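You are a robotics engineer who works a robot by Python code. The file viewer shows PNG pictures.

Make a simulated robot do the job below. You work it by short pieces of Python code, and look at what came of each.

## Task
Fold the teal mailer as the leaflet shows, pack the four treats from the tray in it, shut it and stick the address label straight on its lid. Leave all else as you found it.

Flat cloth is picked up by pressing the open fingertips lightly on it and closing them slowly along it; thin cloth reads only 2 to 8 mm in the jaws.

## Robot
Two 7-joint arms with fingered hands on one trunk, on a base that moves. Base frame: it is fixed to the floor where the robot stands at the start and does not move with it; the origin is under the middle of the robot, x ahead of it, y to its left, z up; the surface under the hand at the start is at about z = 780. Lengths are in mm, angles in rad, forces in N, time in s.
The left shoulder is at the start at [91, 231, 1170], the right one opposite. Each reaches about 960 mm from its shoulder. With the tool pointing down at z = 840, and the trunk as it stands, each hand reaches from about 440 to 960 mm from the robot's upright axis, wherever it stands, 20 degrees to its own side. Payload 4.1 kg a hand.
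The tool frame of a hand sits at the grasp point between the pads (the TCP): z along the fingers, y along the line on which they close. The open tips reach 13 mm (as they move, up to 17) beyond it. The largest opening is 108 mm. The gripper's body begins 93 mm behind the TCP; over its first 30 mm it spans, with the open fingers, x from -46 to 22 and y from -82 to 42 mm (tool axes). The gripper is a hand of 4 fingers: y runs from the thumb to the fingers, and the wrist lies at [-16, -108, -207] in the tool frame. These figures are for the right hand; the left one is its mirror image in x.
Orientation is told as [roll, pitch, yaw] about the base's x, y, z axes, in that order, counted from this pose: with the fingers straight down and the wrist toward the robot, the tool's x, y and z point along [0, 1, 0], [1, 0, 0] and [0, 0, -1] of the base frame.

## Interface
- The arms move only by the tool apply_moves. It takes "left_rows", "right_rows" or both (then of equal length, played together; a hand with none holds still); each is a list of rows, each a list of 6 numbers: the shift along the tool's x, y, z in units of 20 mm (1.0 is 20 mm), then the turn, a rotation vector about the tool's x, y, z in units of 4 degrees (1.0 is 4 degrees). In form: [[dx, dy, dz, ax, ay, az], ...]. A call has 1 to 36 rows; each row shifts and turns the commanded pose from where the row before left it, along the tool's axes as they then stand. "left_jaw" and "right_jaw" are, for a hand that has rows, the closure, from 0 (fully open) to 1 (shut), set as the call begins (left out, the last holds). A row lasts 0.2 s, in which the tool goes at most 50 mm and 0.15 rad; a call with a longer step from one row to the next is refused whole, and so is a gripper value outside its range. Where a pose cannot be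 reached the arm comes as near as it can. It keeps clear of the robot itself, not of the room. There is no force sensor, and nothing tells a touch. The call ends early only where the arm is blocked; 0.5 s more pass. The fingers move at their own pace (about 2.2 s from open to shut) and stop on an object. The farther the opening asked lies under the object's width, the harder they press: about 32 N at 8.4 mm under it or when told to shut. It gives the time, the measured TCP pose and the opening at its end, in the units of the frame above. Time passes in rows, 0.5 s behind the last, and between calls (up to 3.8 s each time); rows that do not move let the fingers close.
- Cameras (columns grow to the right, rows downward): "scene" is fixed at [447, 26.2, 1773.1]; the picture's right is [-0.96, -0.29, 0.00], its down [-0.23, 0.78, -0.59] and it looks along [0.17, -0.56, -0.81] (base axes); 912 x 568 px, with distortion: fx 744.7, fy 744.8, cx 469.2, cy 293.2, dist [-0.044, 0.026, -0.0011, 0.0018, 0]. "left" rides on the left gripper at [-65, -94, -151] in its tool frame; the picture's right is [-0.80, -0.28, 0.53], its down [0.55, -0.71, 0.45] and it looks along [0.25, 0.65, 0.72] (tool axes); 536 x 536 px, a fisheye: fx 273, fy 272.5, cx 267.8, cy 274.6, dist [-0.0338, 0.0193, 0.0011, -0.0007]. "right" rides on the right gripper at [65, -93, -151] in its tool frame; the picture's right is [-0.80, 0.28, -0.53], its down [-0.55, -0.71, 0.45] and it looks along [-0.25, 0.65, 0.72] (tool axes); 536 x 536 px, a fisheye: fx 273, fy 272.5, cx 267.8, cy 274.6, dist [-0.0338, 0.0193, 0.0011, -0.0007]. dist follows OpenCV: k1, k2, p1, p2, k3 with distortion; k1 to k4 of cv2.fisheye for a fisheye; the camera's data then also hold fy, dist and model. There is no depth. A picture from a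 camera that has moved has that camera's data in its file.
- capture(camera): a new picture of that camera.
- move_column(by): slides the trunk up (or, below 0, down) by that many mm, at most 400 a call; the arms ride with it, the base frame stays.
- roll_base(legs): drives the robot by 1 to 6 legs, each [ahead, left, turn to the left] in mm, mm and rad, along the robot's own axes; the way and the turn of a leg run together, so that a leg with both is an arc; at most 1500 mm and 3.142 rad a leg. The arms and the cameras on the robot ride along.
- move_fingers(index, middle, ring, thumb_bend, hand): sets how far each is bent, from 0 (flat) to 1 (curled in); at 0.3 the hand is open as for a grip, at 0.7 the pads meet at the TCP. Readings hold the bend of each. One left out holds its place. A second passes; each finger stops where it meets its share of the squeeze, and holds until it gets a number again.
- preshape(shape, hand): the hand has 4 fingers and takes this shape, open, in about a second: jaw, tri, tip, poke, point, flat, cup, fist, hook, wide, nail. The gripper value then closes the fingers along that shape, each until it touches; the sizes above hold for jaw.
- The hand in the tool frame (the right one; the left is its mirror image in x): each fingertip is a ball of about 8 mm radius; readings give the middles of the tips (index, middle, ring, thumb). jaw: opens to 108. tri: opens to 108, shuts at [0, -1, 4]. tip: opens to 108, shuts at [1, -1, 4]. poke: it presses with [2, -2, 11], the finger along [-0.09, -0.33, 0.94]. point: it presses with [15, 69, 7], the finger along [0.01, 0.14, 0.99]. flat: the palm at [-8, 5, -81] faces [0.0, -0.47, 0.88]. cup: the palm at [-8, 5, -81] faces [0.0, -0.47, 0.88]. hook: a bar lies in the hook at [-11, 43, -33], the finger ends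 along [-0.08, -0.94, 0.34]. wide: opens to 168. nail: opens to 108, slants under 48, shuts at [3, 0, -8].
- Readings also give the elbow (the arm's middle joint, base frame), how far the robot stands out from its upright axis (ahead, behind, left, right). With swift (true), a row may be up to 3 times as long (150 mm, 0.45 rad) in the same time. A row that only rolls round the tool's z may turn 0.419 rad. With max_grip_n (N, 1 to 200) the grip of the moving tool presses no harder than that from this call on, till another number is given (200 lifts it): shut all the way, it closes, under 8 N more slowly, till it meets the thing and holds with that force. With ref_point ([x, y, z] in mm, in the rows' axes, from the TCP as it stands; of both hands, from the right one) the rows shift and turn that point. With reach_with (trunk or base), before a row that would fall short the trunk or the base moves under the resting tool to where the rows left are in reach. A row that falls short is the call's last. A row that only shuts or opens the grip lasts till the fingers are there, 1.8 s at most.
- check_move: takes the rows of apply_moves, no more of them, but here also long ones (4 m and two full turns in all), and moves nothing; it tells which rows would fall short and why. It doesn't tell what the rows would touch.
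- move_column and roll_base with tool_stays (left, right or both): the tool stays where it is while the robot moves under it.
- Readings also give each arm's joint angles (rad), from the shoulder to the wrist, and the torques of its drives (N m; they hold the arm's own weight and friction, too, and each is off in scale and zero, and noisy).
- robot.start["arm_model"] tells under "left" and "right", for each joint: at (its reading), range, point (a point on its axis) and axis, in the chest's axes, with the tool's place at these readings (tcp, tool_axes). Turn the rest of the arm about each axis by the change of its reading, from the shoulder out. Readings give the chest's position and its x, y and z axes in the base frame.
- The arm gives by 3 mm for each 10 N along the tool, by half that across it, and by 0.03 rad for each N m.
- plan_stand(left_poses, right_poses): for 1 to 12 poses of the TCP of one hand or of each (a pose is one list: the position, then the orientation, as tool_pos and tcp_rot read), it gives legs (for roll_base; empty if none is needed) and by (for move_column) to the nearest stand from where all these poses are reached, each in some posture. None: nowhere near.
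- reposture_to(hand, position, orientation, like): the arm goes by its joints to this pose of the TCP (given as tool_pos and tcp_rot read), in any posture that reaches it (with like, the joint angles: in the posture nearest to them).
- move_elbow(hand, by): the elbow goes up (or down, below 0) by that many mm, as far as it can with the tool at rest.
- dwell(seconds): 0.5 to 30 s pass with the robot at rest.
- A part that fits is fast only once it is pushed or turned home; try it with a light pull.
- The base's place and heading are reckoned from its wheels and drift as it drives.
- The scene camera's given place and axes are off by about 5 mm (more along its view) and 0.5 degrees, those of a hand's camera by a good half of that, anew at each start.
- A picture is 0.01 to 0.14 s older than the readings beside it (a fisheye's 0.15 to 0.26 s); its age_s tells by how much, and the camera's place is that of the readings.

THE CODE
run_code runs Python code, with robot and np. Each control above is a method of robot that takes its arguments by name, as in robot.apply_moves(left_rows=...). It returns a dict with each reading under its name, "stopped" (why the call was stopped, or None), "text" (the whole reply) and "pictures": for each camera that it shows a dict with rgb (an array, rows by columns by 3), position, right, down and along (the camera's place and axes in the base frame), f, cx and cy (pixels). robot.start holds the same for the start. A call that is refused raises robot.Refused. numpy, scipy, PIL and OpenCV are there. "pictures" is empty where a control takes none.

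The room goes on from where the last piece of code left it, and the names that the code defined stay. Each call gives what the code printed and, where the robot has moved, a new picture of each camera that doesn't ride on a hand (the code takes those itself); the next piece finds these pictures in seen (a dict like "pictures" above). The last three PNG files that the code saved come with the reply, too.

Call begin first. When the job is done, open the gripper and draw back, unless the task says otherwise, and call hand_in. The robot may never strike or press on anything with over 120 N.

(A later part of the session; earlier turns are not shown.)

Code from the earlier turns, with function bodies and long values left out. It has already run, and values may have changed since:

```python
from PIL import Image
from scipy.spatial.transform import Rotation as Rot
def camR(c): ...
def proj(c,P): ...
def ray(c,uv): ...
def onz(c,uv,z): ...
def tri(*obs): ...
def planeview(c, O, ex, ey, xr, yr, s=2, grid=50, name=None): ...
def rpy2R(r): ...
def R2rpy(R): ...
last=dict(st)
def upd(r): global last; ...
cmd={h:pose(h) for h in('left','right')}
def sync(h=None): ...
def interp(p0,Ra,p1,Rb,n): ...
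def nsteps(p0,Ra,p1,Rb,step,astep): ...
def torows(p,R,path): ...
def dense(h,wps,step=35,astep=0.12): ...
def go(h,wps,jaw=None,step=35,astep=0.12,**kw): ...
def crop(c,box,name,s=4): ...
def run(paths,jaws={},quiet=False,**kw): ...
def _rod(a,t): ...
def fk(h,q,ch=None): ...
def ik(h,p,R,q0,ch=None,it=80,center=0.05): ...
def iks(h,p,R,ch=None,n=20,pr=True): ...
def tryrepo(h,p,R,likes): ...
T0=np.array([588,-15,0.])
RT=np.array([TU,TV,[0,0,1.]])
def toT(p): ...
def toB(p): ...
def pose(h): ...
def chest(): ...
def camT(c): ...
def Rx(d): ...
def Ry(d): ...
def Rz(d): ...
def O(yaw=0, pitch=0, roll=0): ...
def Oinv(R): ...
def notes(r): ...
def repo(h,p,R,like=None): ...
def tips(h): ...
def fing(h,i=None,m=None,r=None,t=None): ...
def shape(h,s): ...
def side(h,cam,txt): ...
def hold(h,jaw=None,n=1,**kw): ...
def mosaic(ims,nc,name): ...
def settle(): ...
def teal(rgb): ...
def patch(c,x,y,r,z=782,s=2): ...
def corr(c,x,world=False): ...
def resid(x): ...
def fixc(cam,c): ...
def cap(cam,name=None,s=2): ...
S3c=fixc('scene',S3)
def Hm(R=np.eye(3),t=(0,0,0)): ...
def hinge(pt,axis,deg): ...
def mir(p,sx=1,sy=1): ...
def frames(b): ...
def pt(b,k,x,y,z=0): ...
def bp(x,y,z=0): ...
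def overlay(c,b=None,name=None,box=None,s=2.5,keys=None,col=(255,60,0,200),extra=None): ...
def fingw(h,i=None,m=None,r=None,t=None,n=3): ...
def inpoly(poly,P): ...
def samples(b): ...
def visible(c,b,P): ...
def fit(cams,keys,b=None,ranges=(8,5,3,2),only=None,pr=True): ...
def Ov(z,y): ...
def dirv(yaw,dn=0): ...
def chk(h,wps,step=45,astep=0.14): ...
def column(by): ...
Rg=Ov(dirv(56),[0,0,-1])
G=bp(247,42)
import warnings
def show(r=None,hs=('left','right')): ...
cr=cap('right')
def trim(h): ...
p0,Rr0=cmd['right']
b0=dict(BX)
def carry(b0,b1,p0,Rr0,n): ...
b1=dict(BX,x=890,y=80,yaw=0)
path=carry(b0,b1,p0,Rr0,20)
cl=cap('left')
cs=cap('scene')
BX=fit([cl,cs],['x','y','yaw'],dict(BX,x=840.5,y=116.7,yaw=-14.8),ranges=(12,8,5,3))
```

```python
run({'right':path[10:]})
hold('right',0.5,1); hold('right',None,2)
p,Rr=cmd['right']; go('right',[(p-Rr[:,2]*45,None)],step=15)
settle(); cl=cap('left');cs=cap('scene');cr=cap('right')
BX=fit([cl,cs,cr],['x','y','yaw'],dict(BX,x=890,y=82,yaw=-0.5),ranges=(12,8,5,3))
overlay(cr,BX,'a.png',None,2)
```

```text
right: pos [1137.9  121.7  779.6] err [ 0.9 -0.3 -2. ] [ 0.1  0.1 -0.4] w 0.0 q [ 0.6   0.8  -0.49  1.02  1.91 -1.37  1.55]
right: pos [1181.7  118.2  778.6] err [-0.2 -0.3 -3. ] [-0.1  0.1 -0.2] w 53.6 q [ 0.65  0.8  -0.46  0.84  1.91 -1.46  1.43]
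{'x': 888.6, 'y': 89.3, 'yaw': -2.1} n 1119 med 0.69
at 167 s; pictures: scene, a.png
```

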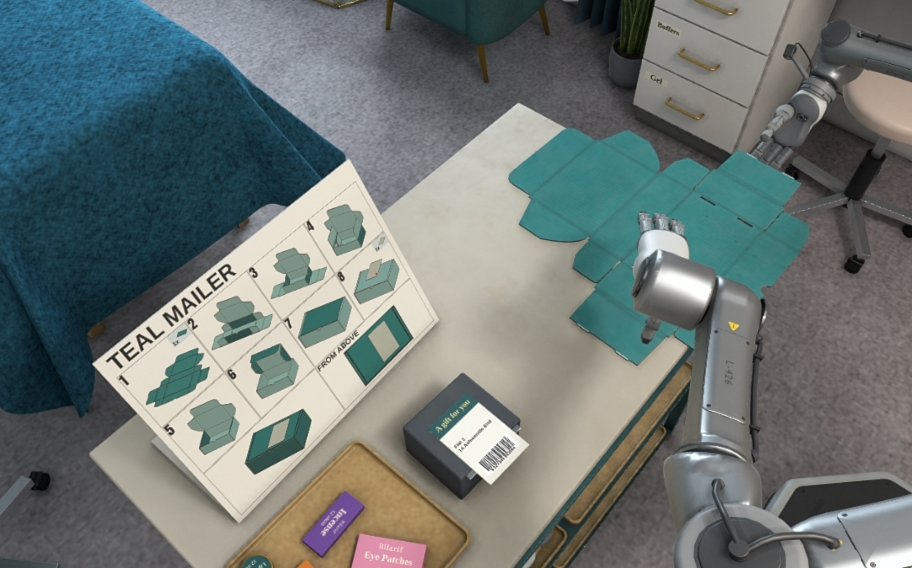

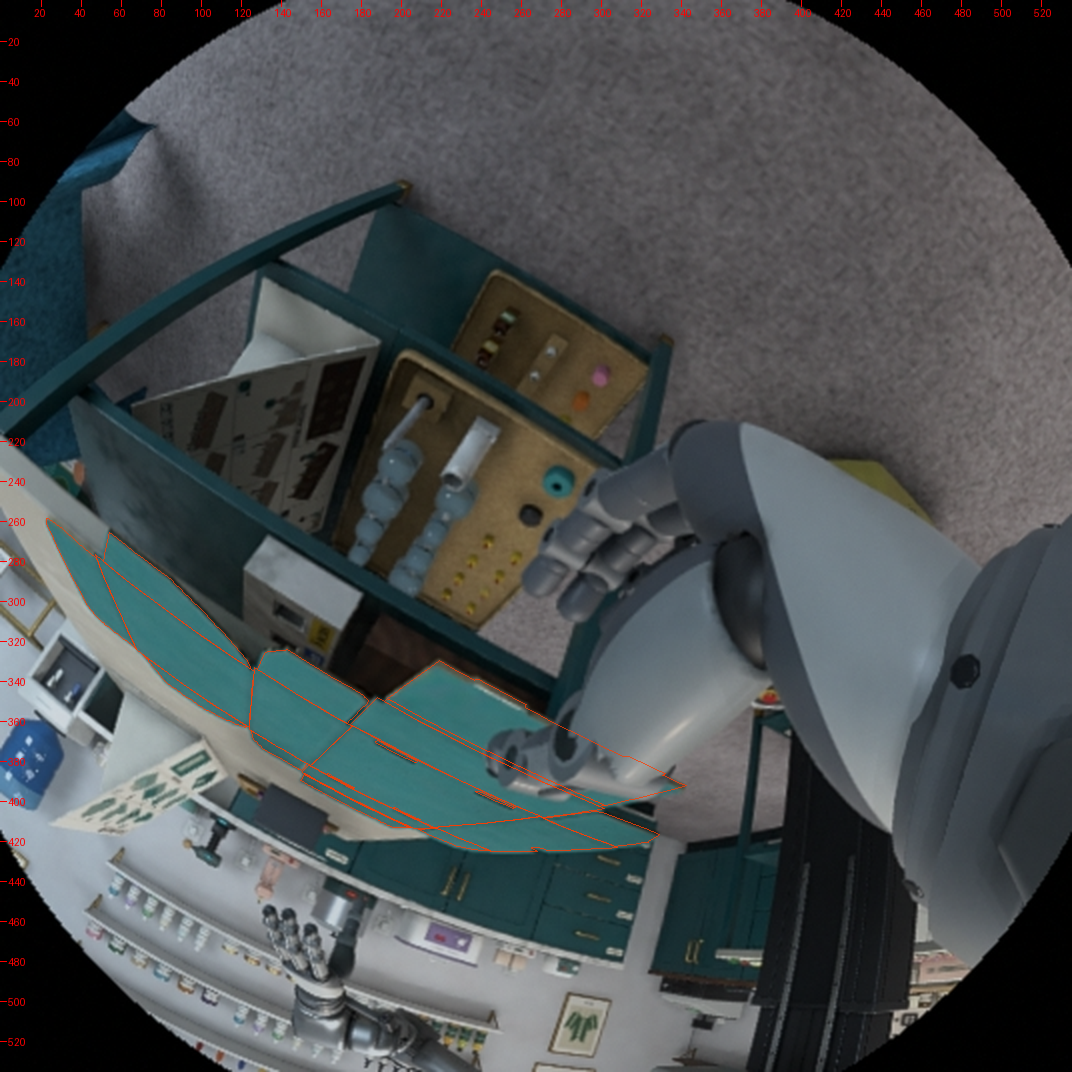

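```python
shape('left','jaw')
go('left',[(bp(-25,25,70),O(-88,1,0))]); trim('left')
go('left',[(bp(-25,25,8.5),None)],step=12)
p,Rr=cmd['right']
go('right',[([1210,-20,800],Ov(dirv(65),[0,0,-1])),([1150,-60,900],Ov(dirv(55),[0,0,-1]))])
Rf=O(60,32,0)
go('right',[([1120,-100,880],Rf)])
shape('right','flat'); settle(); print(last['right_fingertips'])
FT=np.array(last['right_fingertips'])
```

```text
left: pos [866.4 113.4 854.7] err [ 1.8 -1.8  2.7] [-0.2 -0.2 -0.3] w 105.3 q [ 1.24  0.55 -1.3   1.5   1.64 -0.83 -0.49]
left: pos [865.5 115.5 792.8] err [1.  0.4 2.3] [ 0.4 -0.2  0.2] w 104.6 q [ 1.16  0.49 -1.32  1.4   1.6  -0.78 -0.56]
right: pos [1146.2  -62.4  898.6] err [-3.8 -2.4 -1.4] [-0.1  0.1 -0.3] w 53.6 q [-0.2   1.49 -0.34  2.28  1.69 -0.36  2.49]
NOTE ['right hand out of reach, approached as far as the arm can: row 13 (row 13: joint 5, 7 at its end (1 is at the shoulder); short by 1.0 mm and 0.07 rad)']
right: pos [1134.5  -80.3  888.4] err [14.5 19.7  8.4] [ 68.  -43.6  44.3] w 53.6 q [ 0.61  1.71 -1.16  2.22  2.84 -0.34  3.02]
Traceback (most recent call last):
  File "code31", line 8, in <module>
    go('right',[([1120,-100,880],Rf)])
    ~~^^^^^^^^^^^^^^^^^^^^^^^^^^^^^^^^
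  File "code3", line 52, in go
    return run({h:dense(h,wps,step,astep)},{h:jaw},**kw)
  File "code6", line 24, in run
    show(r,list(paths)); [sync(h) for h in paths]; raise RuntimeError('short/stopped')
                                                   ^^^^^^^^^^^^^^^^^^^^^^^^^^^^^^^^^^^
RuntimeError: short/stopped
at 178 s; pictures: scene
```

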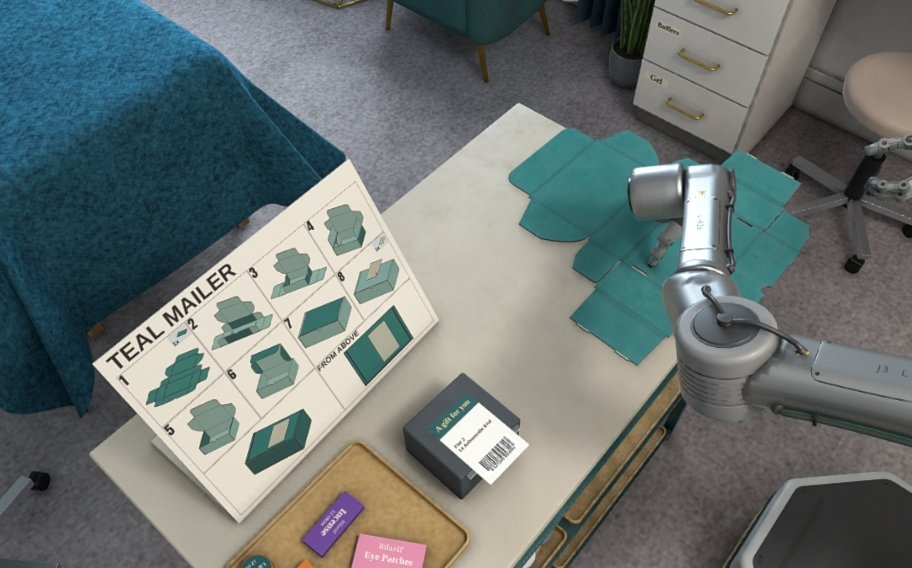

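```python
Rf=O(60,32,0)
for tip in ([964,-30,770],[964,55,830],[1080,-80,880]):
    p=np.array(tip)-Rf@np.array([-35,106,-27.]); print(p); iks('right',p,Rf,n=10)
```

```text
[1011.95877095  -98.10352816  690.9312594 ]
right [ 0.05  0.96 -0.96  1.72 -0.21  0.32  0.75] margin 0.8 elbow [1356. -432.  971.] wrist [1195. -185.  809.]
right [ 0.18  1.06 -1.16  1.85  0.44  0.23  0.18] margin 0.66 elbow [1374. -399. 1003.] wrist [1194. -185.  809.]
right [-0.17  0.67 -0.33  1.95  1.58 -0.67 -1.15] margin 0.56 elbow [1288. -502.  904.] wrist [1194. -185.  809.]
right [ 0.56  1.13 -1.41  1.66 -2.6  -0.41 -2.77] margin 0.23 elbow [1376. -302. 1065.] wrist [1195. -185.  809.]
[1011.95877095  -13.10352816  750.9312594 ]
right [ 0.3   1.03 -1.05  1.7  -0.15  0.29  0.9 ] margin 0.81 elbow [1365. -355. 1007.] wrist [1195. -100.  869.]
right [ 0.4   1.09 -1.2   1.8   0.32  0.23  0.5 ] margin 0.71 elbow [1374. -337. 1034.] wrist [1195. -100.  869.]
right [ 0.03  0.7  -0.34  1.92  1.53 -0.71 -0.94] margin 0.59 elbow [1297. -425.  912.] wrist [1194. -100.  869.]
right [ 0.86  1.14 -1.58  1.62 -2.54 -0.42 -2.62] margin 0.33 elbow [1362. -240. 1123.] wrist [1195. -100.  869.]
[1127.95877095 -148.10352816  800.9312594 ]
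right [-0.21  1.35 -0.72  1.96 -0.04  0.47  0.71] margin 0.55 elbow [1426. -491. 1106.] wrist [1311. -235.  919.]
right [-0.38  0.71  0.17  2.16  1.77 -1.04 -1.1 ] margin 0.36 elbow [1305. -578.  936.] wrist [1310. -235.  919.]
right [ 0.54  1.55 -1.38  1.9  -2.7  -0.57 -2.59] margin 0.16 elbow [1432. -375. 1198.] wrist [1311. -235.  919.]
at 178 s; pictures: none, as the robot has not moved
```

```python
try: go('right',[([1160,-60,980],None)])
except RuntimeError: pass
tryrepo('right',[1110,-100,930],Rf,[[0.1,1.35,-0.8,1.96,-0.04,0.47,0.71]])
shape('right','flat'); settle(); print(last['right_fingertips'])
```

```text
NOTE ['right hand out of reach, approached as far as the arm can: row 1 (row 1: joint 5, 7 at its end (1 is at the shoulder); short by 22.0 mm and 0.0 rad)']
right: pos [1138.4  -78.6  898.1] err [-21.6 -18.6 -81.9] [ 0.1 -0.1  0.4] w 53.6 q [ 0.62  1.73 -1.16  2.22  2.85 -0.35  3.02]
right: pos [1109.9  -99.   928.9] err [-0.1  1.  -1.1] [ 0.3 -0.1  0.1] w 53.6 q [-0.1   1.56 -0.61  2.16  0.04  0.37  0.91]
[[13.6, 104.0, -27.3], [-11.1, 114.0, -21.3], [-36.1, 105.2, -26.1], [13.6, 52.9, -29.0]]
at 187 s; pictures: scene
```

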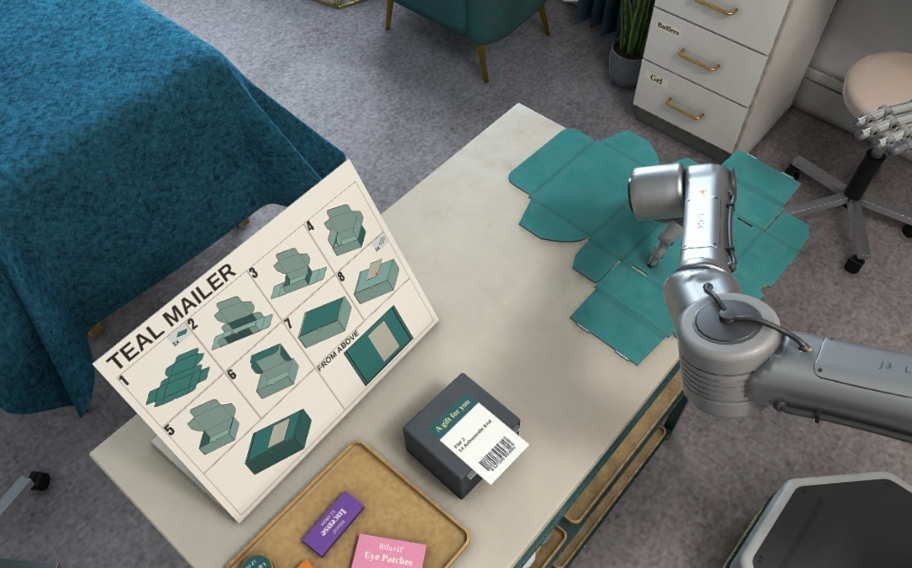

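```python
def tipat(h,R,i,P): return np.asarray(P,float)-R@np.array(last[h+'_fingertips'][i])
FT=np.array(last['right_fingertips'])
def farc(a,r=48,x=70,off=-9.5): return pt(dict(BX,F=a),'F',x,-71-r,off)
W=lambda P,R=Rf,i=2: (np.asarray(P)-R@FT[i],R)
go('right',[W(bp(110,-190,100)),W(bp(90,-180,-25)),W(bp(70,-119,-25))+(15,)]); trim('right')
print(tips('right').round(1))
go('right',[W(farc(a)) for a in range(0,46,5)])
settle(); cl=cap('left');cr=cap('right')
overlay(cl,dict(BX,F=45),'a.png',None,2,extra=tips('right'))
overlay(cr,dict(BX,F=45),'b.png',None,2,extra=tips('right'))
```

```text
right: pos [1002.9 -101.4  677.7] err [ 1.4 -0.3 -1.4] [ 0.1  0.  -0.1] w 103.5 q [ 0.06  0.93 -1.    1.7  -0.13  0.3   0.64]
[[928.7 -75.7 758.8]
 [929.7 -47.7 759.4]
 [952.  -31.8 758.5]
 [967.  -97.8 734.7]]
right: pos [1001.4  -94.9  731.1] err [-0.4 -1.1 -0.2] [ 0.  -0.2  0.1] w 103.5 q [ 0.09  1.03 -1.    1.85 -0.13  0.22  0.72]
at 194 s; pictures: scene, a.png, b.png
```

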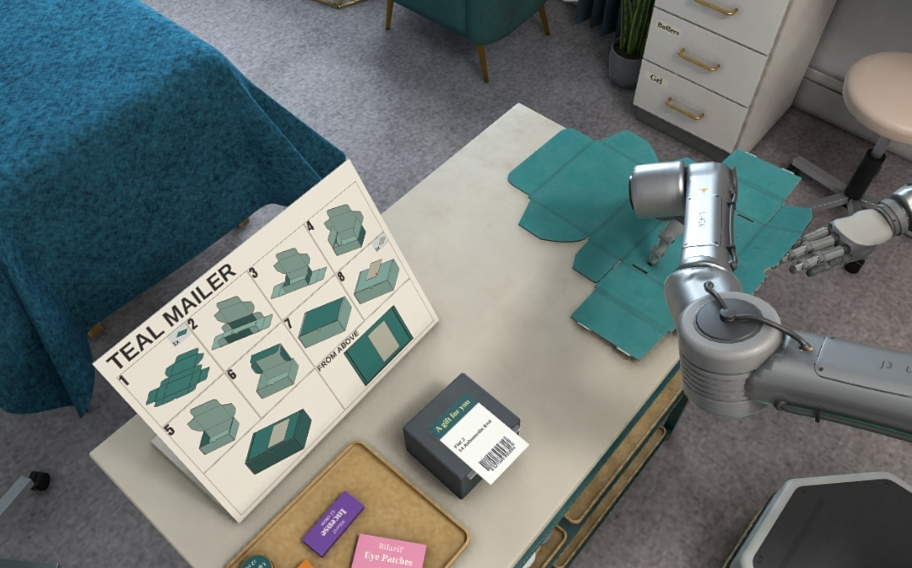

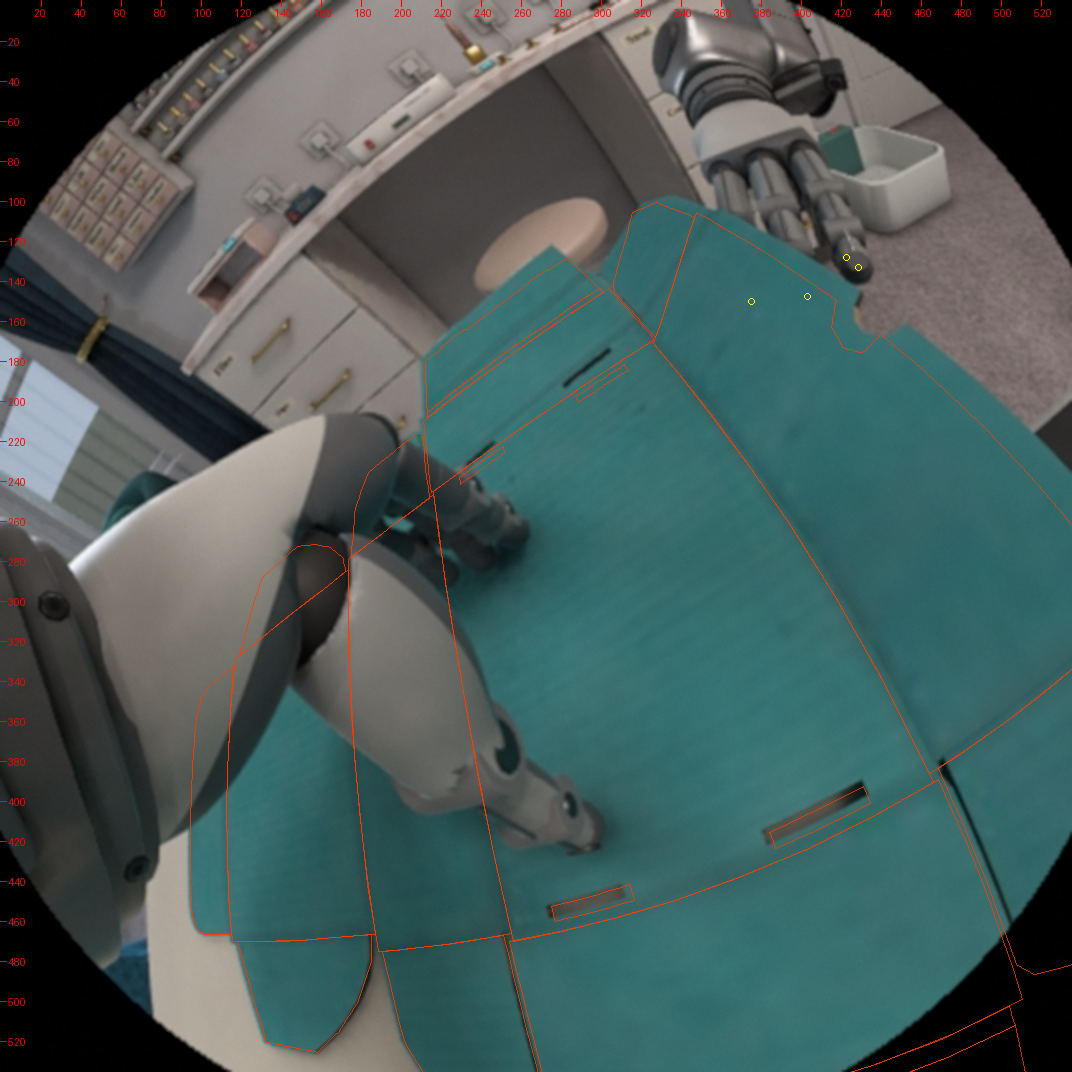

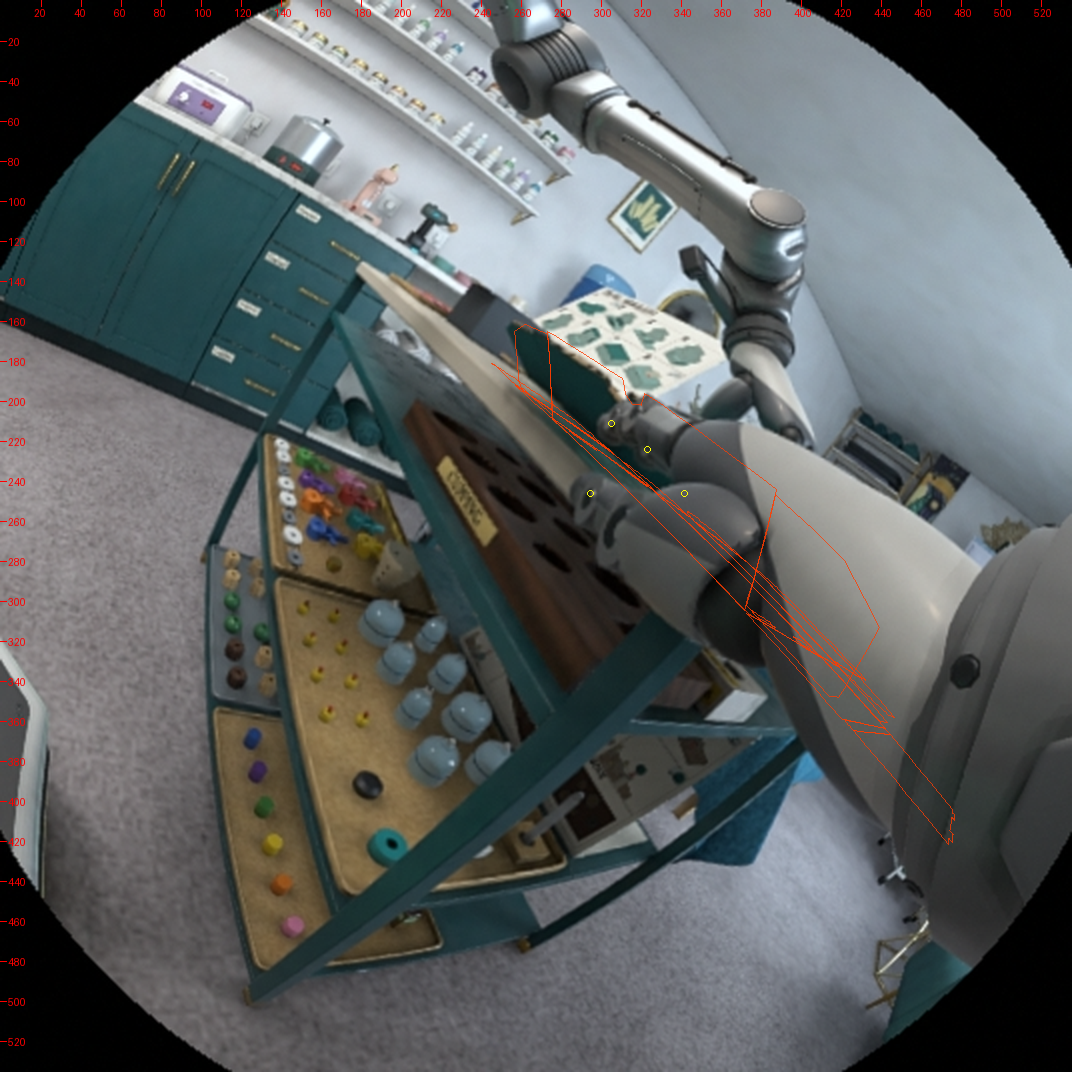

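```python
go('right',[W(farc(a)) for a in range(50,101,5)])
settle(); cl=cap('left')
B1=fit([cl],['x','y','yaw','pit','z','F'],dict(BX,F=98),ranges=(12,8,5,3))
I1=overlay(cl,B1,None,None,1.3,extra=tips('right'))
go('right',[W(farc(a,off=-9.5-(100-a)*0.3)) for a in range(95,44,-10)])
settle(); cl=cap('left');cr=cap('right')
I2=overlay(cl,dict(BX,F=70),None,None,1.3,extra=tips('right'))
mosaic([I1,I2],2,'a.png')
overlay(cr,dict(BX,F=70),'b.png',(200,100,420,320),4)
```

```text
right: pos [999.9 -52.6 754.9] err [-3.3  1.6  1.9] [ 0.3 -0.1  0.2] w 103.5 q [ 0.22  1.05 -1.04  1.83 -0.09  0.22  0.78]
{'x': 892.4, 'y': 92.2, 'yaw': -0.6, 'pit': 0.3, 'z': 781.9, 'F': 98.7} n 401 med 0.84
right: pos [ 999.2 -104.6  718.9] err [-2.2  0.9 -0.8] [-0.3  0.1  0.1] w 103.5 q [ 0.06  1.01 -0.99  1.84 -0.13  0.22  0.69]
at 200 s; pictures: scene, a.png, b.png
```

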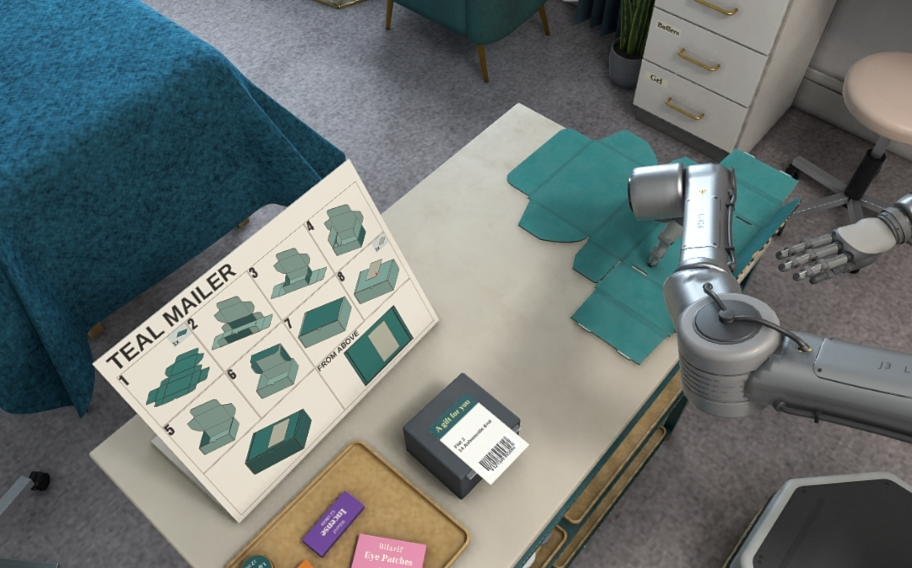

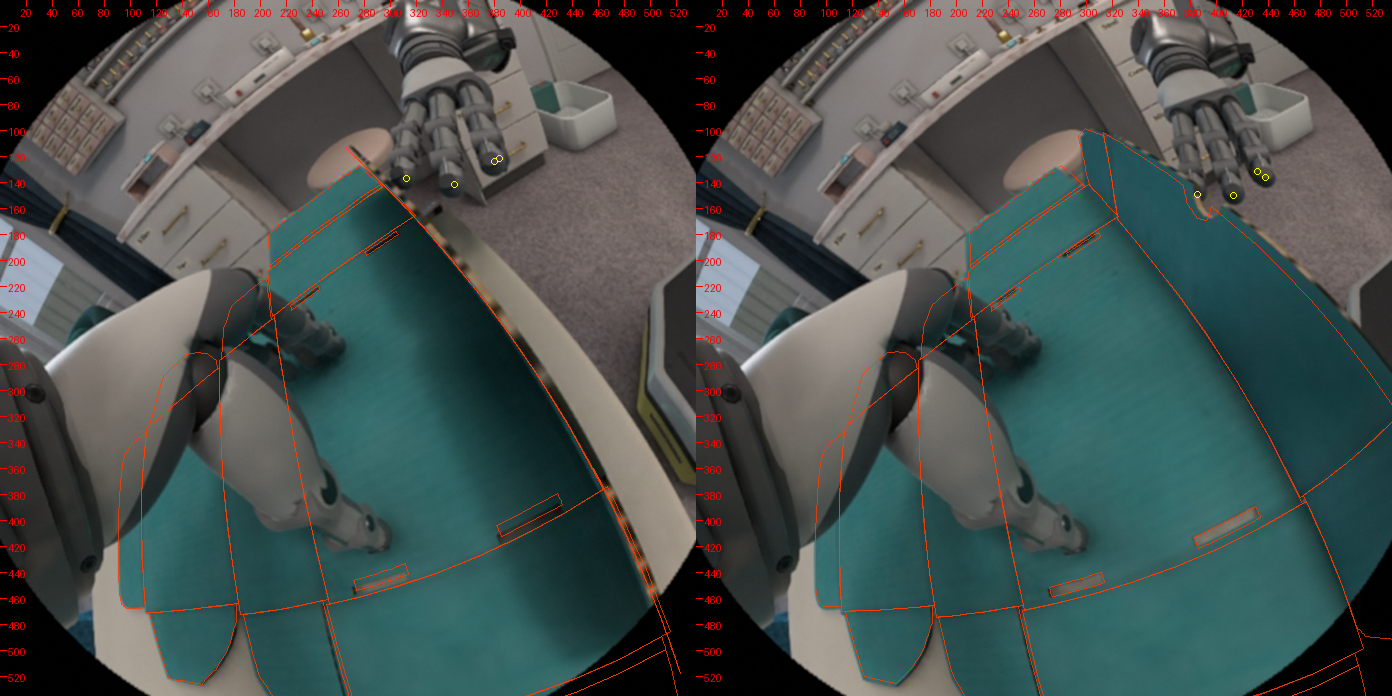

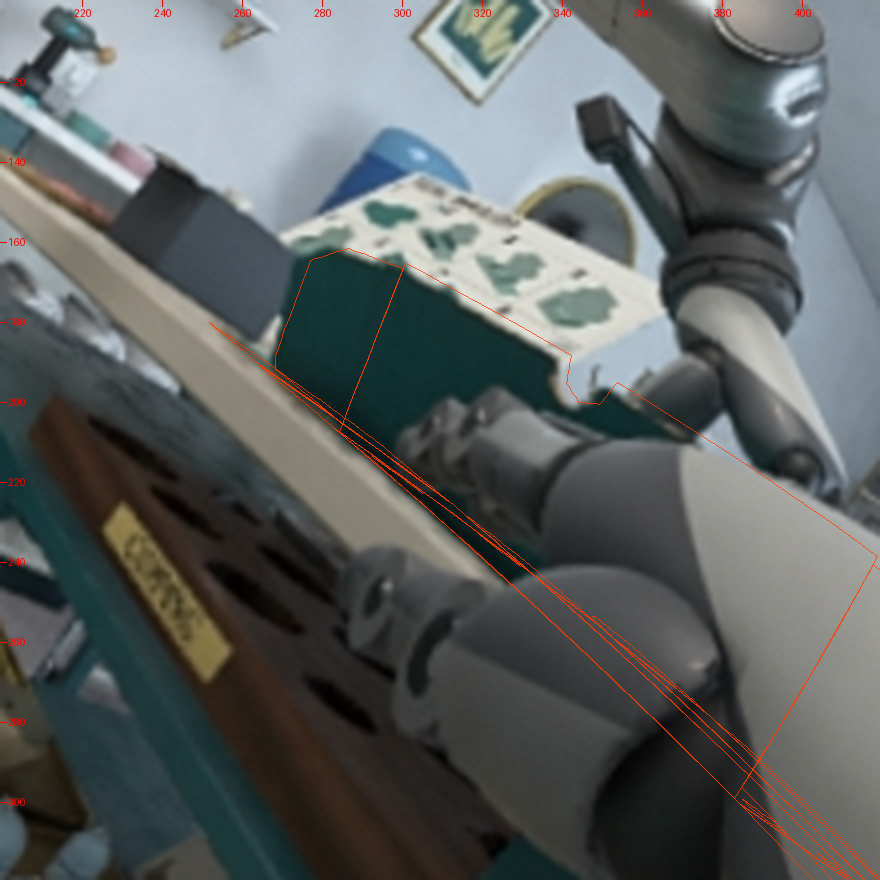

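```python
BX=fit([cl,cr],['x','y','yaw','F'],dict(BX,F=66),ranges=(5,3,2))
def pushF(amax):
    global cl,cr,BX
    go('right',[W(farc(a,x=60)) for a in list(np.arange(60,amax,6))+[amax]]+[W(farc(amax,x=60))]*3)
    cl=cap('left'); B1=fit([cl],['x','y','yaw','F'],dict(BX,F=amax-2),ranges=(12,8,5,3))
    I1=overlay(cl,B1,None,None,1.3,extra=tips('right'))
    go('right',[W(farc(a,x=60,off=-9.5-(amax-a)*0.2)) for a in np.arange(amax-8,64,-8)])
    settle(); cl=cap('left');cr=cap('right')
    BX=fit([cl,cr],['x','y','yaw','F'],dict(BX,F=amax-35),ranges=(12,8,5,3))
    I2=overlay(cl,BX,None,None,1.3,extra=tips('right'))
    mosaic([I1,I2],2,'a.png')
pushF(123)
```

```text
{'x': 888.6, 'y': 91.3, 'yaw': -1.3, 'F': 63.2} n 402 med 0.5
right: pos [993.2 -32.6 752. ] err [-1.4 -0.8  2.5] [0.6 0.1 0.4] w 103.5 q [ 0.27  1.02 -1.07  1.78 -0.08  0.22  0.78]
{'x': 888.7, 'y': 90.1, 'yaw': -1.3, 'F': 118.0} n 306 med 0.83
right: pos [992.5 -86.3 740.7] err [-0.8  1.4  0.5] [-0.3  0.  -0. ] w 103.5 q [ 0.12  1.03 -1.01  1.88 -0.11  0.18  0.73]
{'x': 888.6, 'y': 91.6, 'yaw': -1.2, 'F': 82.6} n 424 med 0.5
at 208 s; pictures: scene, a.png
```

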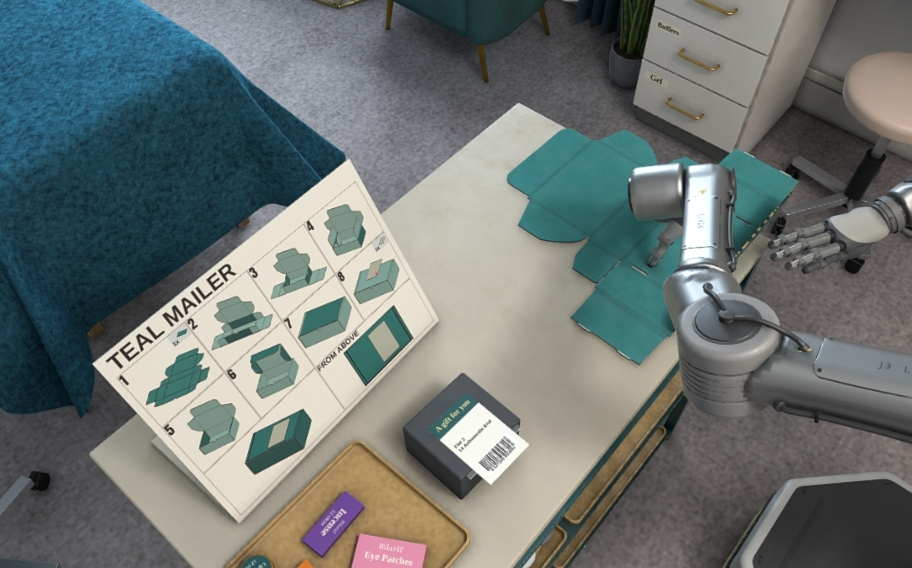

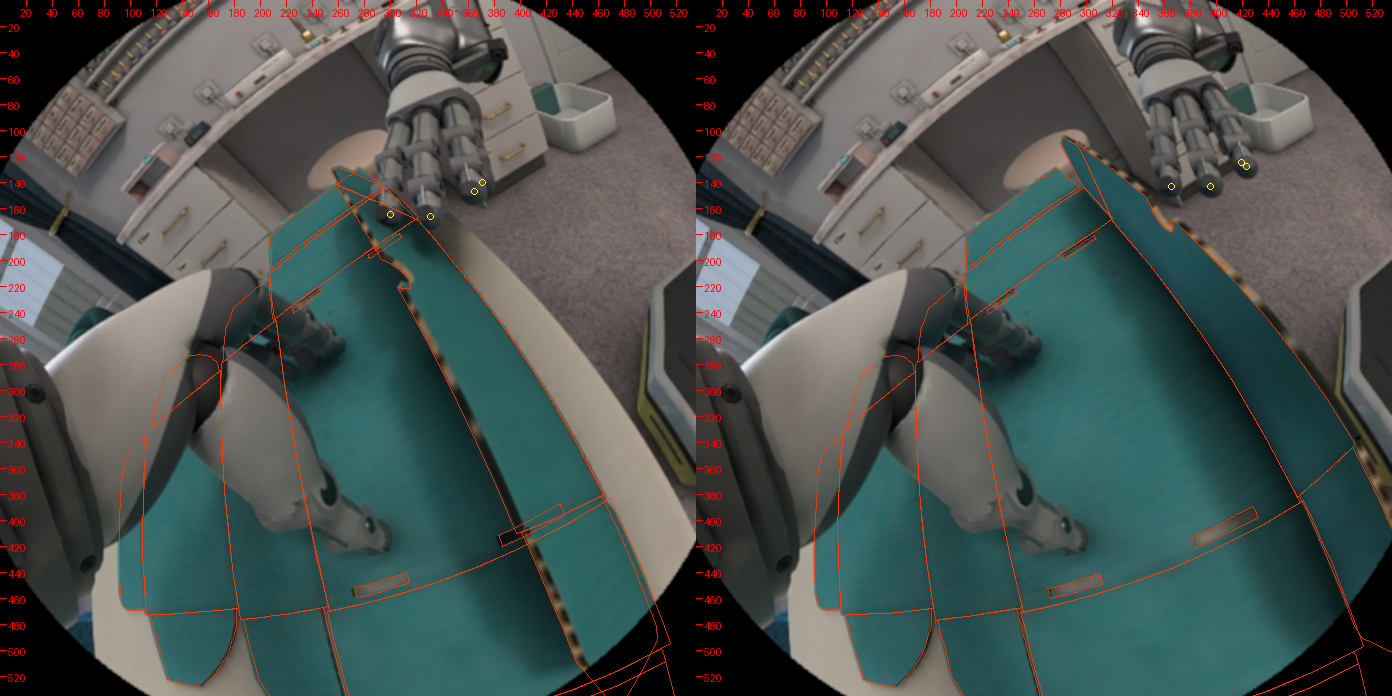

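```python
pushF(131)
```

```text
right: pos [993.2 -24.1 749.2] err [-1.6  1.2  2.6] [0.6 0.3 0.4] w 103.5 q [ 0.29  1.01 -1.08  1.75 -0.06  0.24  0.78]
{'x': 889.0, 'y': 90.2, 'yaw': -1.2, 'F': 127.0} n 293 med 0.65
right: pos [990.6 -88.2 740.6] err [-2.8  0.7  1. ] [-0.2 -0.   0. ] w 103.5 q [ 0.12  1.03 -1.01  1.88 -0.11  0.18  0.72]
{'x': 892.8, 'y': 91.9, 'yaw': -1.1, 'F': 92.6} n 416 med 0.75
at 220 s; pictures: scene, a.png
```

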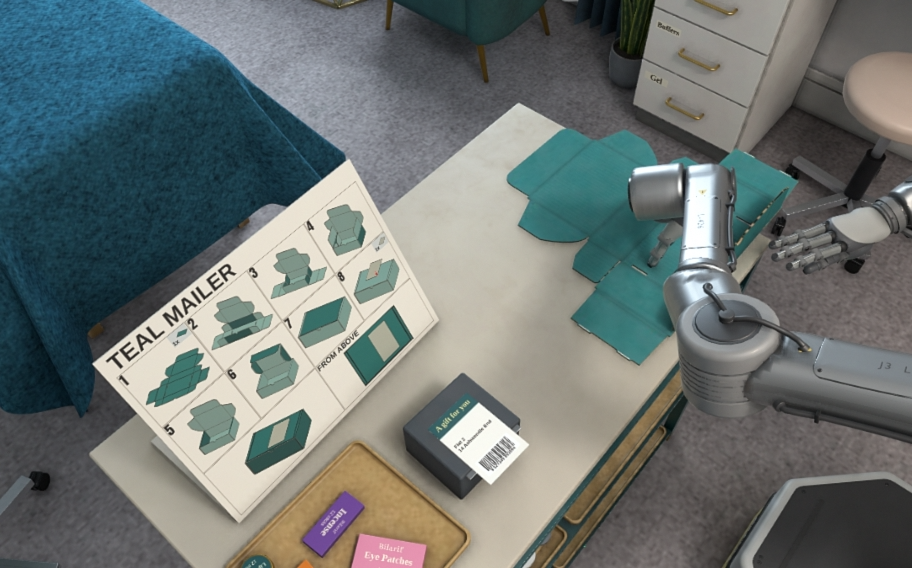

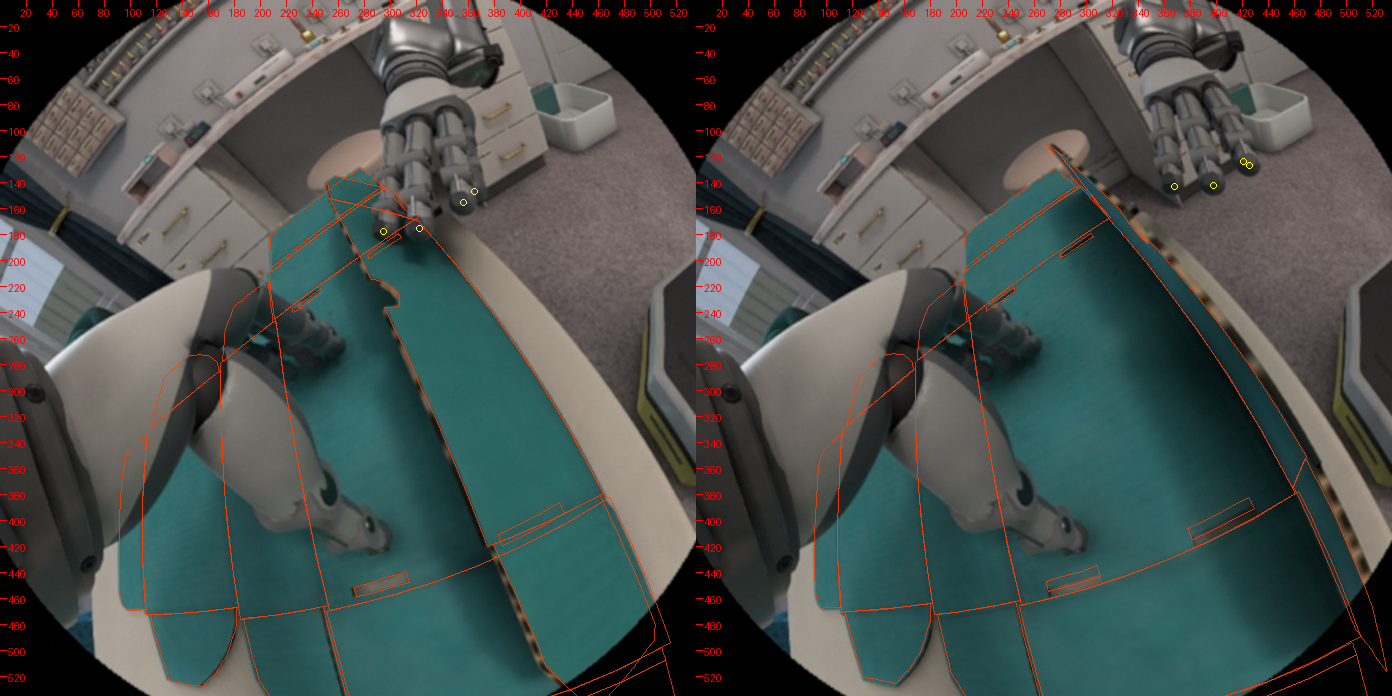

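```python
BX.update(x=888.7,y=91.5,yaw=-1.2,F=91.5)
go('right',[W(bp(130,-170,60)),W(bp(200,-120,160))])
go('left',[(bp(-25,25,60),None,15),(bp(-110,0,160),O(-70,10,0))])
cp,cR=chest()
for d in([40,100,-60],[40,100,-120],[80,100,-100]):
    print(d)
    for P,Rr in((bp(125,110,-15),O(90,32)),(bp(20,105,35),O(100,25)),(bp(20,45,50),O(100,20))):
        o=iks('right',P-Rr@FT[0],Rr,(cp+d,cR),n=6,pr=False); print('  R',[(q.round(2),round(m,2)) for q,m,_ in o[:2]])
    FL=FT*[-1,1,1]
    for P,Rr in((bp(-50,-22,8)-O(-90,5)@FL[1],O(-90,5)),(bp(-25,25,10),O(-88,1))):
        o=iks('left',P,Rr,(cp+d,cR),n=6,pr=False); print('  L',[(q.round(2),round(m,2)) for q,m,_ in o[:2]])
```

```text
right: pos [1131.1  -99.6  865.4] err [-2.2  2.   1.3] [-0.2  0.   0.1] w 103.5 q [-0.06  1.46 -0.74  2.01  0.03  0.45  0.82]
left: pos [781.4  93.8 944.2] err [ 2.7 -0.   2.2] [0.4 0.1 0.3] w 104.7 q [ 1.16  0.91 -1.24  1.94  1.32 -0.65  0.06]
[40, 100, -60]
  R [(array([ 0.83,  0.64, -1.36,  0.48, -0.25,  1.4 ,  0.94]), np.float64(0.45)), (array([ 0.67,  0.5 , -0.17,  0.84,  1.76, -1.57, -1.64]), np.float64(0.44))]
  R [(array([ 0.96,  0.62, -1.28,  0.7 , -0.55,  1.29,  1.17]), np.float64(0.67)), (array([ 0.79,  0.5 , -0.45,  1.07,  1.81, -1.48, -1.43]), np.float64(0.53))]
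  R [(array([ 0.91,  0.84, -1.25,  1.16, -0.68,  1.08,  1.36]), np.float64(0.93)), (array([ 0.67,  0.68, -0.57,  1.5 ,  1.84, -1.33, -1.19]), np.float64(0.68))]
  L [(array([ 1.  ,  1.06, -1.49,  1.71, -1.07,  0.6 ,  1.94]), np.float64(0.8)), (array([ 0.64,  0.96, -0.93,  2.09,  1.44, -0.94, -0.57]), np.float64(0.42))]
  L [(array([ 0.95,  0.67, -1.11,  1.9 ,  1.3 , -0.98, -0.26]), np.float64(0.61)), (array([ 1.71,  0.64, -2.28,  1.82,  0.6 ,  0.1 ,  0.89]), np.float64(0.29))]
[40, 100, -120]
  R [(array([ 0.82,  0.79, -1.2 ,  0.76, -0.4 ,  1.31,  1.09]), np.float64(0.7)), (array([ 0.63,  0.59, -0.22,  1.09,  1.86, -1.53, -1.46]), np.float64(0.48))]
  R [(array([ 1.01,  0.73, -1.26,  0.88, -0.55,  1.25,  1.28]), np.float64(0.75)), (array([ 0.81,  0.58, -0.46,  1.22,  1.87, -1.47, -1.29]), np.float64(0.54))]
  R [(array([ 0.99,  0.92, -1.27,  1.27, -0.65,  1.06,  1.45]), np.float64(0.94)), (array([ 0.72,  0.75, -0.55,  1.6 ,  1.89, -1.33, -1.08]), np.float64(0.67))]
  L [(array([ 1.09,  1.12, -1.48,  1.8 , -1.05,  0.64,  2.04]), np.float64(0.71)), (array([ 0.73,  1.03, -0.91,  2.17,  1.52, -0.96, -0.49]), np.float64(0.34))]
  L [(array([ 1.05,  0.72, -1.1 ,  1.97,  1.38, -1.01, -0.19]), np.float64(0.54)), (array([ 1.65,  0.75, -2.04,  1.66, -0.55,  0.35,  1.98]), np.float64(0.53))]
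[80, 100, -100]
  R [(array([ 0.81,  0.72, -1.19,  0.77, -0.43,  1.24,  1.1 ]), np.float64(0.73)), (array([ 0.62,  0.53, -0.25,  1.1 ,  1.82, -1.47, -1.45]), np.float64(0.54))]
  R [(array([ 1.  ,  0.65, -1.26,  0.85, -0.58,  1.21,  1.29]), np.float64(0.8)), (array([ 0.81,  0.51, -0.49,  1.2 ,  1.83, -1.42, -1.29]), np.float64(0.59))]
  R [(array([ 0.98,  0.84, -1.28,  1.25, -0.68,  1.01,  1.47]), np.float64(1.0)), (array([ 0.73,  0.68, -0.6 ,  1.59,  1.83, -1.28, -1.06]), np.float64(0.73))]
  L [(array([ 0.97,  1.17, -1.39,  1.76, -1.04,  0.7 ,  1.91]), np.float64(0.75)), (array([ 0.64,  1.07, -0.84,  2.14,  1.58, -0.98, -0.63]), np.float64(0.38))]
  L [(array([ 1.46,  0.85, -1.82,  1.63, -0.87,  0.49,  2.13]), np.float64(0.74)), (array([ 0.98,  0.79, -1.06,  1.99,  1.4 , -1.  , -0.28]), np.float64(0.53))]
at 226 s; pictures: scene
```

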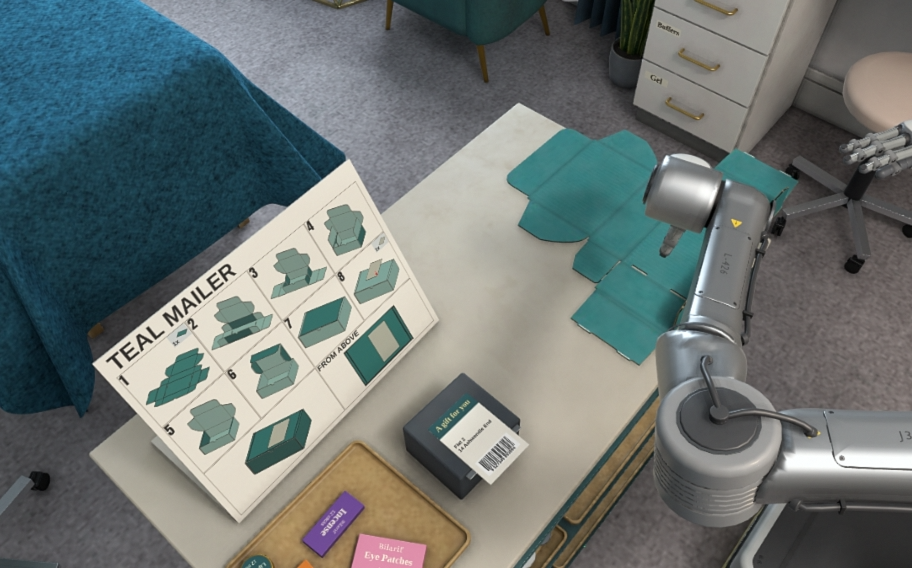

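```python
SCN={k:v for k,v in S3c.items() if k not in('rgb','last')}
def cap(cam,name=None,s=2):
    c=robot.capture(camera=cam)['pictures'][cam]
    c=dict(SCN,rgb=c['rgb']) if cam=='scene' else fixc(cam,camT(c))
    c['last']=dict(last)
    if name:
        I=Image.fromarray(c['rgb']); I.resize((int(I.size[0]*s),int(I.size[1]*s)),Image.LANCZOS).save(name)
    return c
def roll(right,ahead,turn=0):
    r=upd(robot.roll_base(legs=[[float(ahead),float(-right),float(turn)]])); settle(); sync(); print(notes(r),r['stopped'],chest()[0].round(1))
def rereg(bh,bt):
    # bh: pose seen by the hand cameras, bt: true pose
    global T0,RT
    Q=Rz(bt['yaw']-bh['yaw']); t=np.array([bt['x'],bt['y'],0])-Q@np.array([bh['x'],bh['y'],0])
    RT=Q@RT; T0=T0-RT.T@t; sync()
go('left',[([740,60,1010],O(-60,5))]); go('right',[([1080,20,990],O(60,10))])
column(-90)
settle(); cl=cap('left');cr=cap('right');cs=cap('scene')
BX=fit([cl,cr],['x','y','yaw','F'],BX,ranges=(4,3,2)); fit([cs],['x','y','yaw'],BX,ranges=(4,3,2))
go('left',[(cmd['left'][0]-[60,90,0],None)],quiet=True); go('right',[(cmd['right'][0]-[30,40,0],None)],quiet=True)
roll(60,90)
cl=cap('left');cr=cap('right')
bh=fit([cl,cr],['x','y','yaw'],BX,ranges=(8,5,3,2))
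mosaic([overlay(cl,bh,None,None,1.3),overlay(cr,bh,None,None,1.3)],2,'a.png')
```

```text
left: pos [ 741.3   59.5 1007.6] err [ 1.3 -0.5 -2.4] [ 0.3 -0.1  0.3] w 104.7 q [ 1.2   1.05 -1.19  2.15  1.21 -0.83  0.4 ]
right: pos [1075.7   21.7  989.1] err [-4.3  1.7 -0.9] [-0.2 -0.2 -0.1] w 103.5 q [ 1.34  1.52 -1.7   1.89 -0.7   0.44  2.08]
left: pos [742.   61.4 919.5] err [ 2.   1.4 -0.5] [ 0.2 -0.   0.3] w 104.7 q [ 1.22  1.05 -1.19  2.15  1.23 -0.83  0.4 ]
right: pos [1076.3   20.5  900.2] err [-3.7  0.5  0.2] [-0.2 -0.2 -0.1] w 103.5 q [ 1.34  1.52 -1.7   1.89 -0.7   0.45  2.08]
{'x': 890.2, 'y': 90.2, 'yaw': -1.4, 'F': 94.0} n 771 med 0.44
{'x': 890.8, 'y': 90.6, 'yaw': -1.2} n 404 med 0.58
[] None [ 878.2 -442.8 1117.5]
{'x': 888.9, 'y': 91.0, 'yaw': -1.2} n 752 med 0.5
at 236 s; pictures: scene, a.png
```

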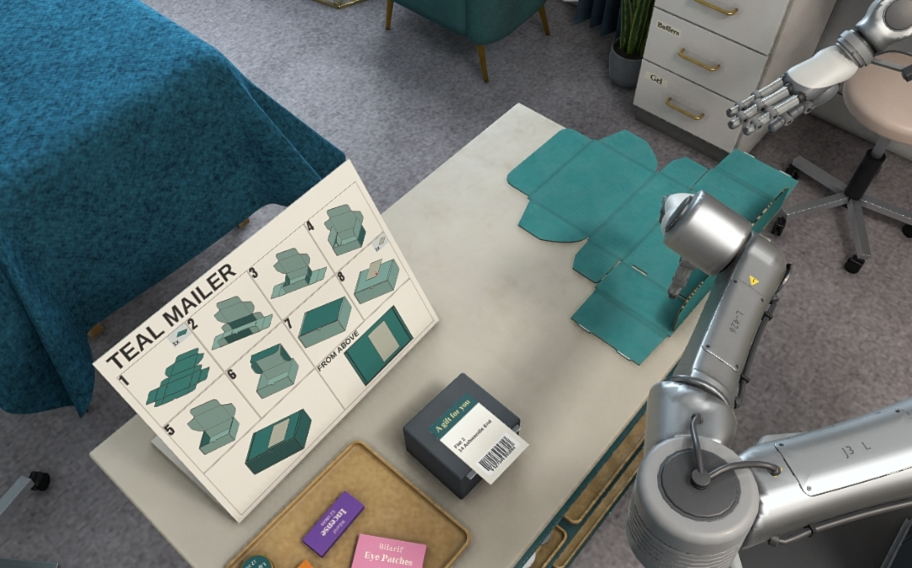

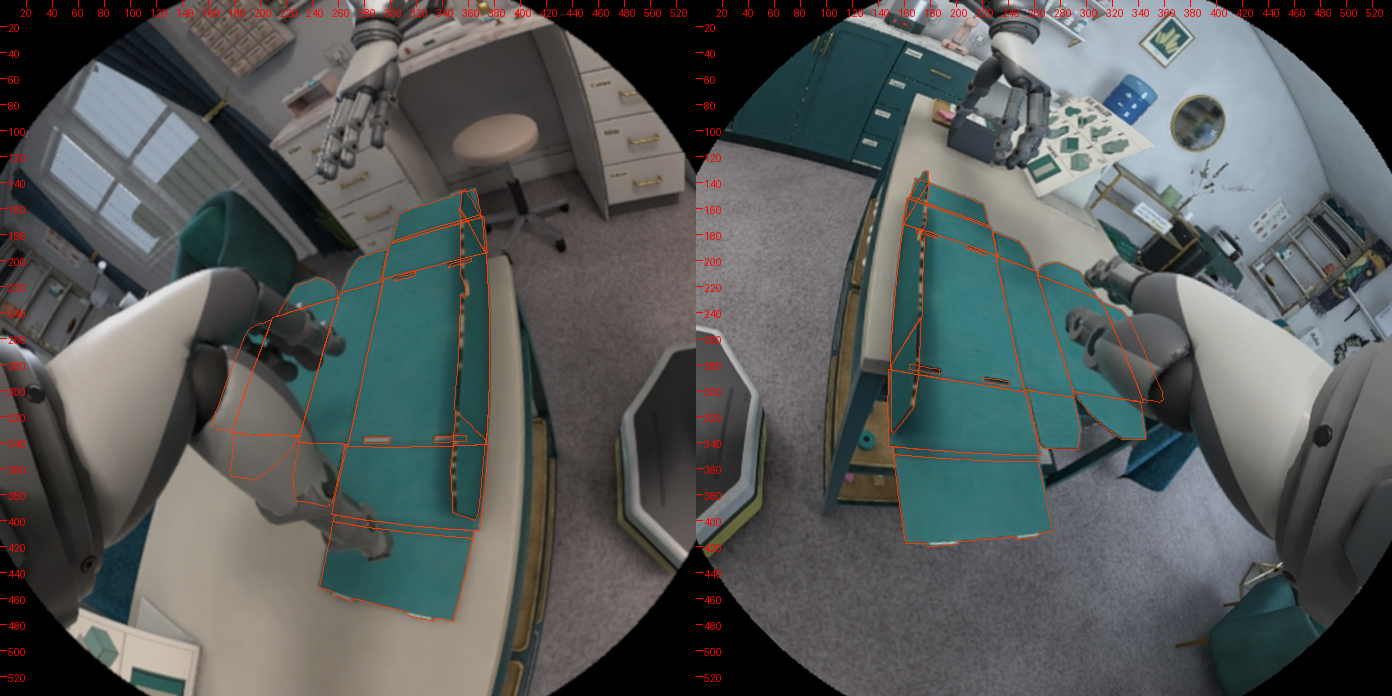

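```python
BX.update(x=889.3,y=90.7,yaw=-1.3)
go('left',[(bp(-40,10,130),O(-80,1,0)),(bp(-10,10,50),O(-88,1,0))]); trim('left')
go('left',[(bp(-10,10,7),None)],step=12)
Rb=O(90,32)
Wm=lambda P,R=Rb: W(P,R,1)
wps=[Wm([1095,226,900],O(80,25)),Wm([1095,232,800]),Wm([1092,228,757]),Wm([1020,224,757])+(15,)]
chk('right',wps)
go('right',wps); trim('right'); print(tips('right').round(1))
settle(); cr=cap('right'); cl=cap('left')
edge=[[991,y,780] for y in range(0,500,20)]
overlay(cr,BX,'a.png',None,2,extra=edge)
```

```text
left: pos [881.2  98.1 832.4] err [ 1.6 -2.8  0.4] [-0.4  0.1 -0.1] w 104.7 q [ 1.23  0.82 -1.29  2.03  1.46 -0.84 -0.12]
left: pos [880.6 104.7 793.2] err [1.1 3.8 4.2] [ 0.5 -0.5  0. ] w 104.4 q [ 1.17  0.79 -1.32  1.99  1.4  -0.79 -0.16]
13 every row is in reach
right fingertips at the last pose, as now bent (base frame): [[360.0, -1041.0, 757.0], [387.0, -1039.0, 757.0], [405.0, -1058.0, 757.0], [342.0, -1081.0, 733.0]]
right: pos [1104.5  213.6  679.9] err [-0.9  0.7  1.4] [-0.1 -0.1 -0. ] w 103.5 q [ 1.1   0.76 -2.11  0.79  0.45  1.27  0.72]
[[1032.6  198.3  755.5]
 [1019.4  223.   756. ]
 [1030.   246.6  754.6]
 [1076.2  197.8  730.8]]
at 245 s; pictures: scene, a.png
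```

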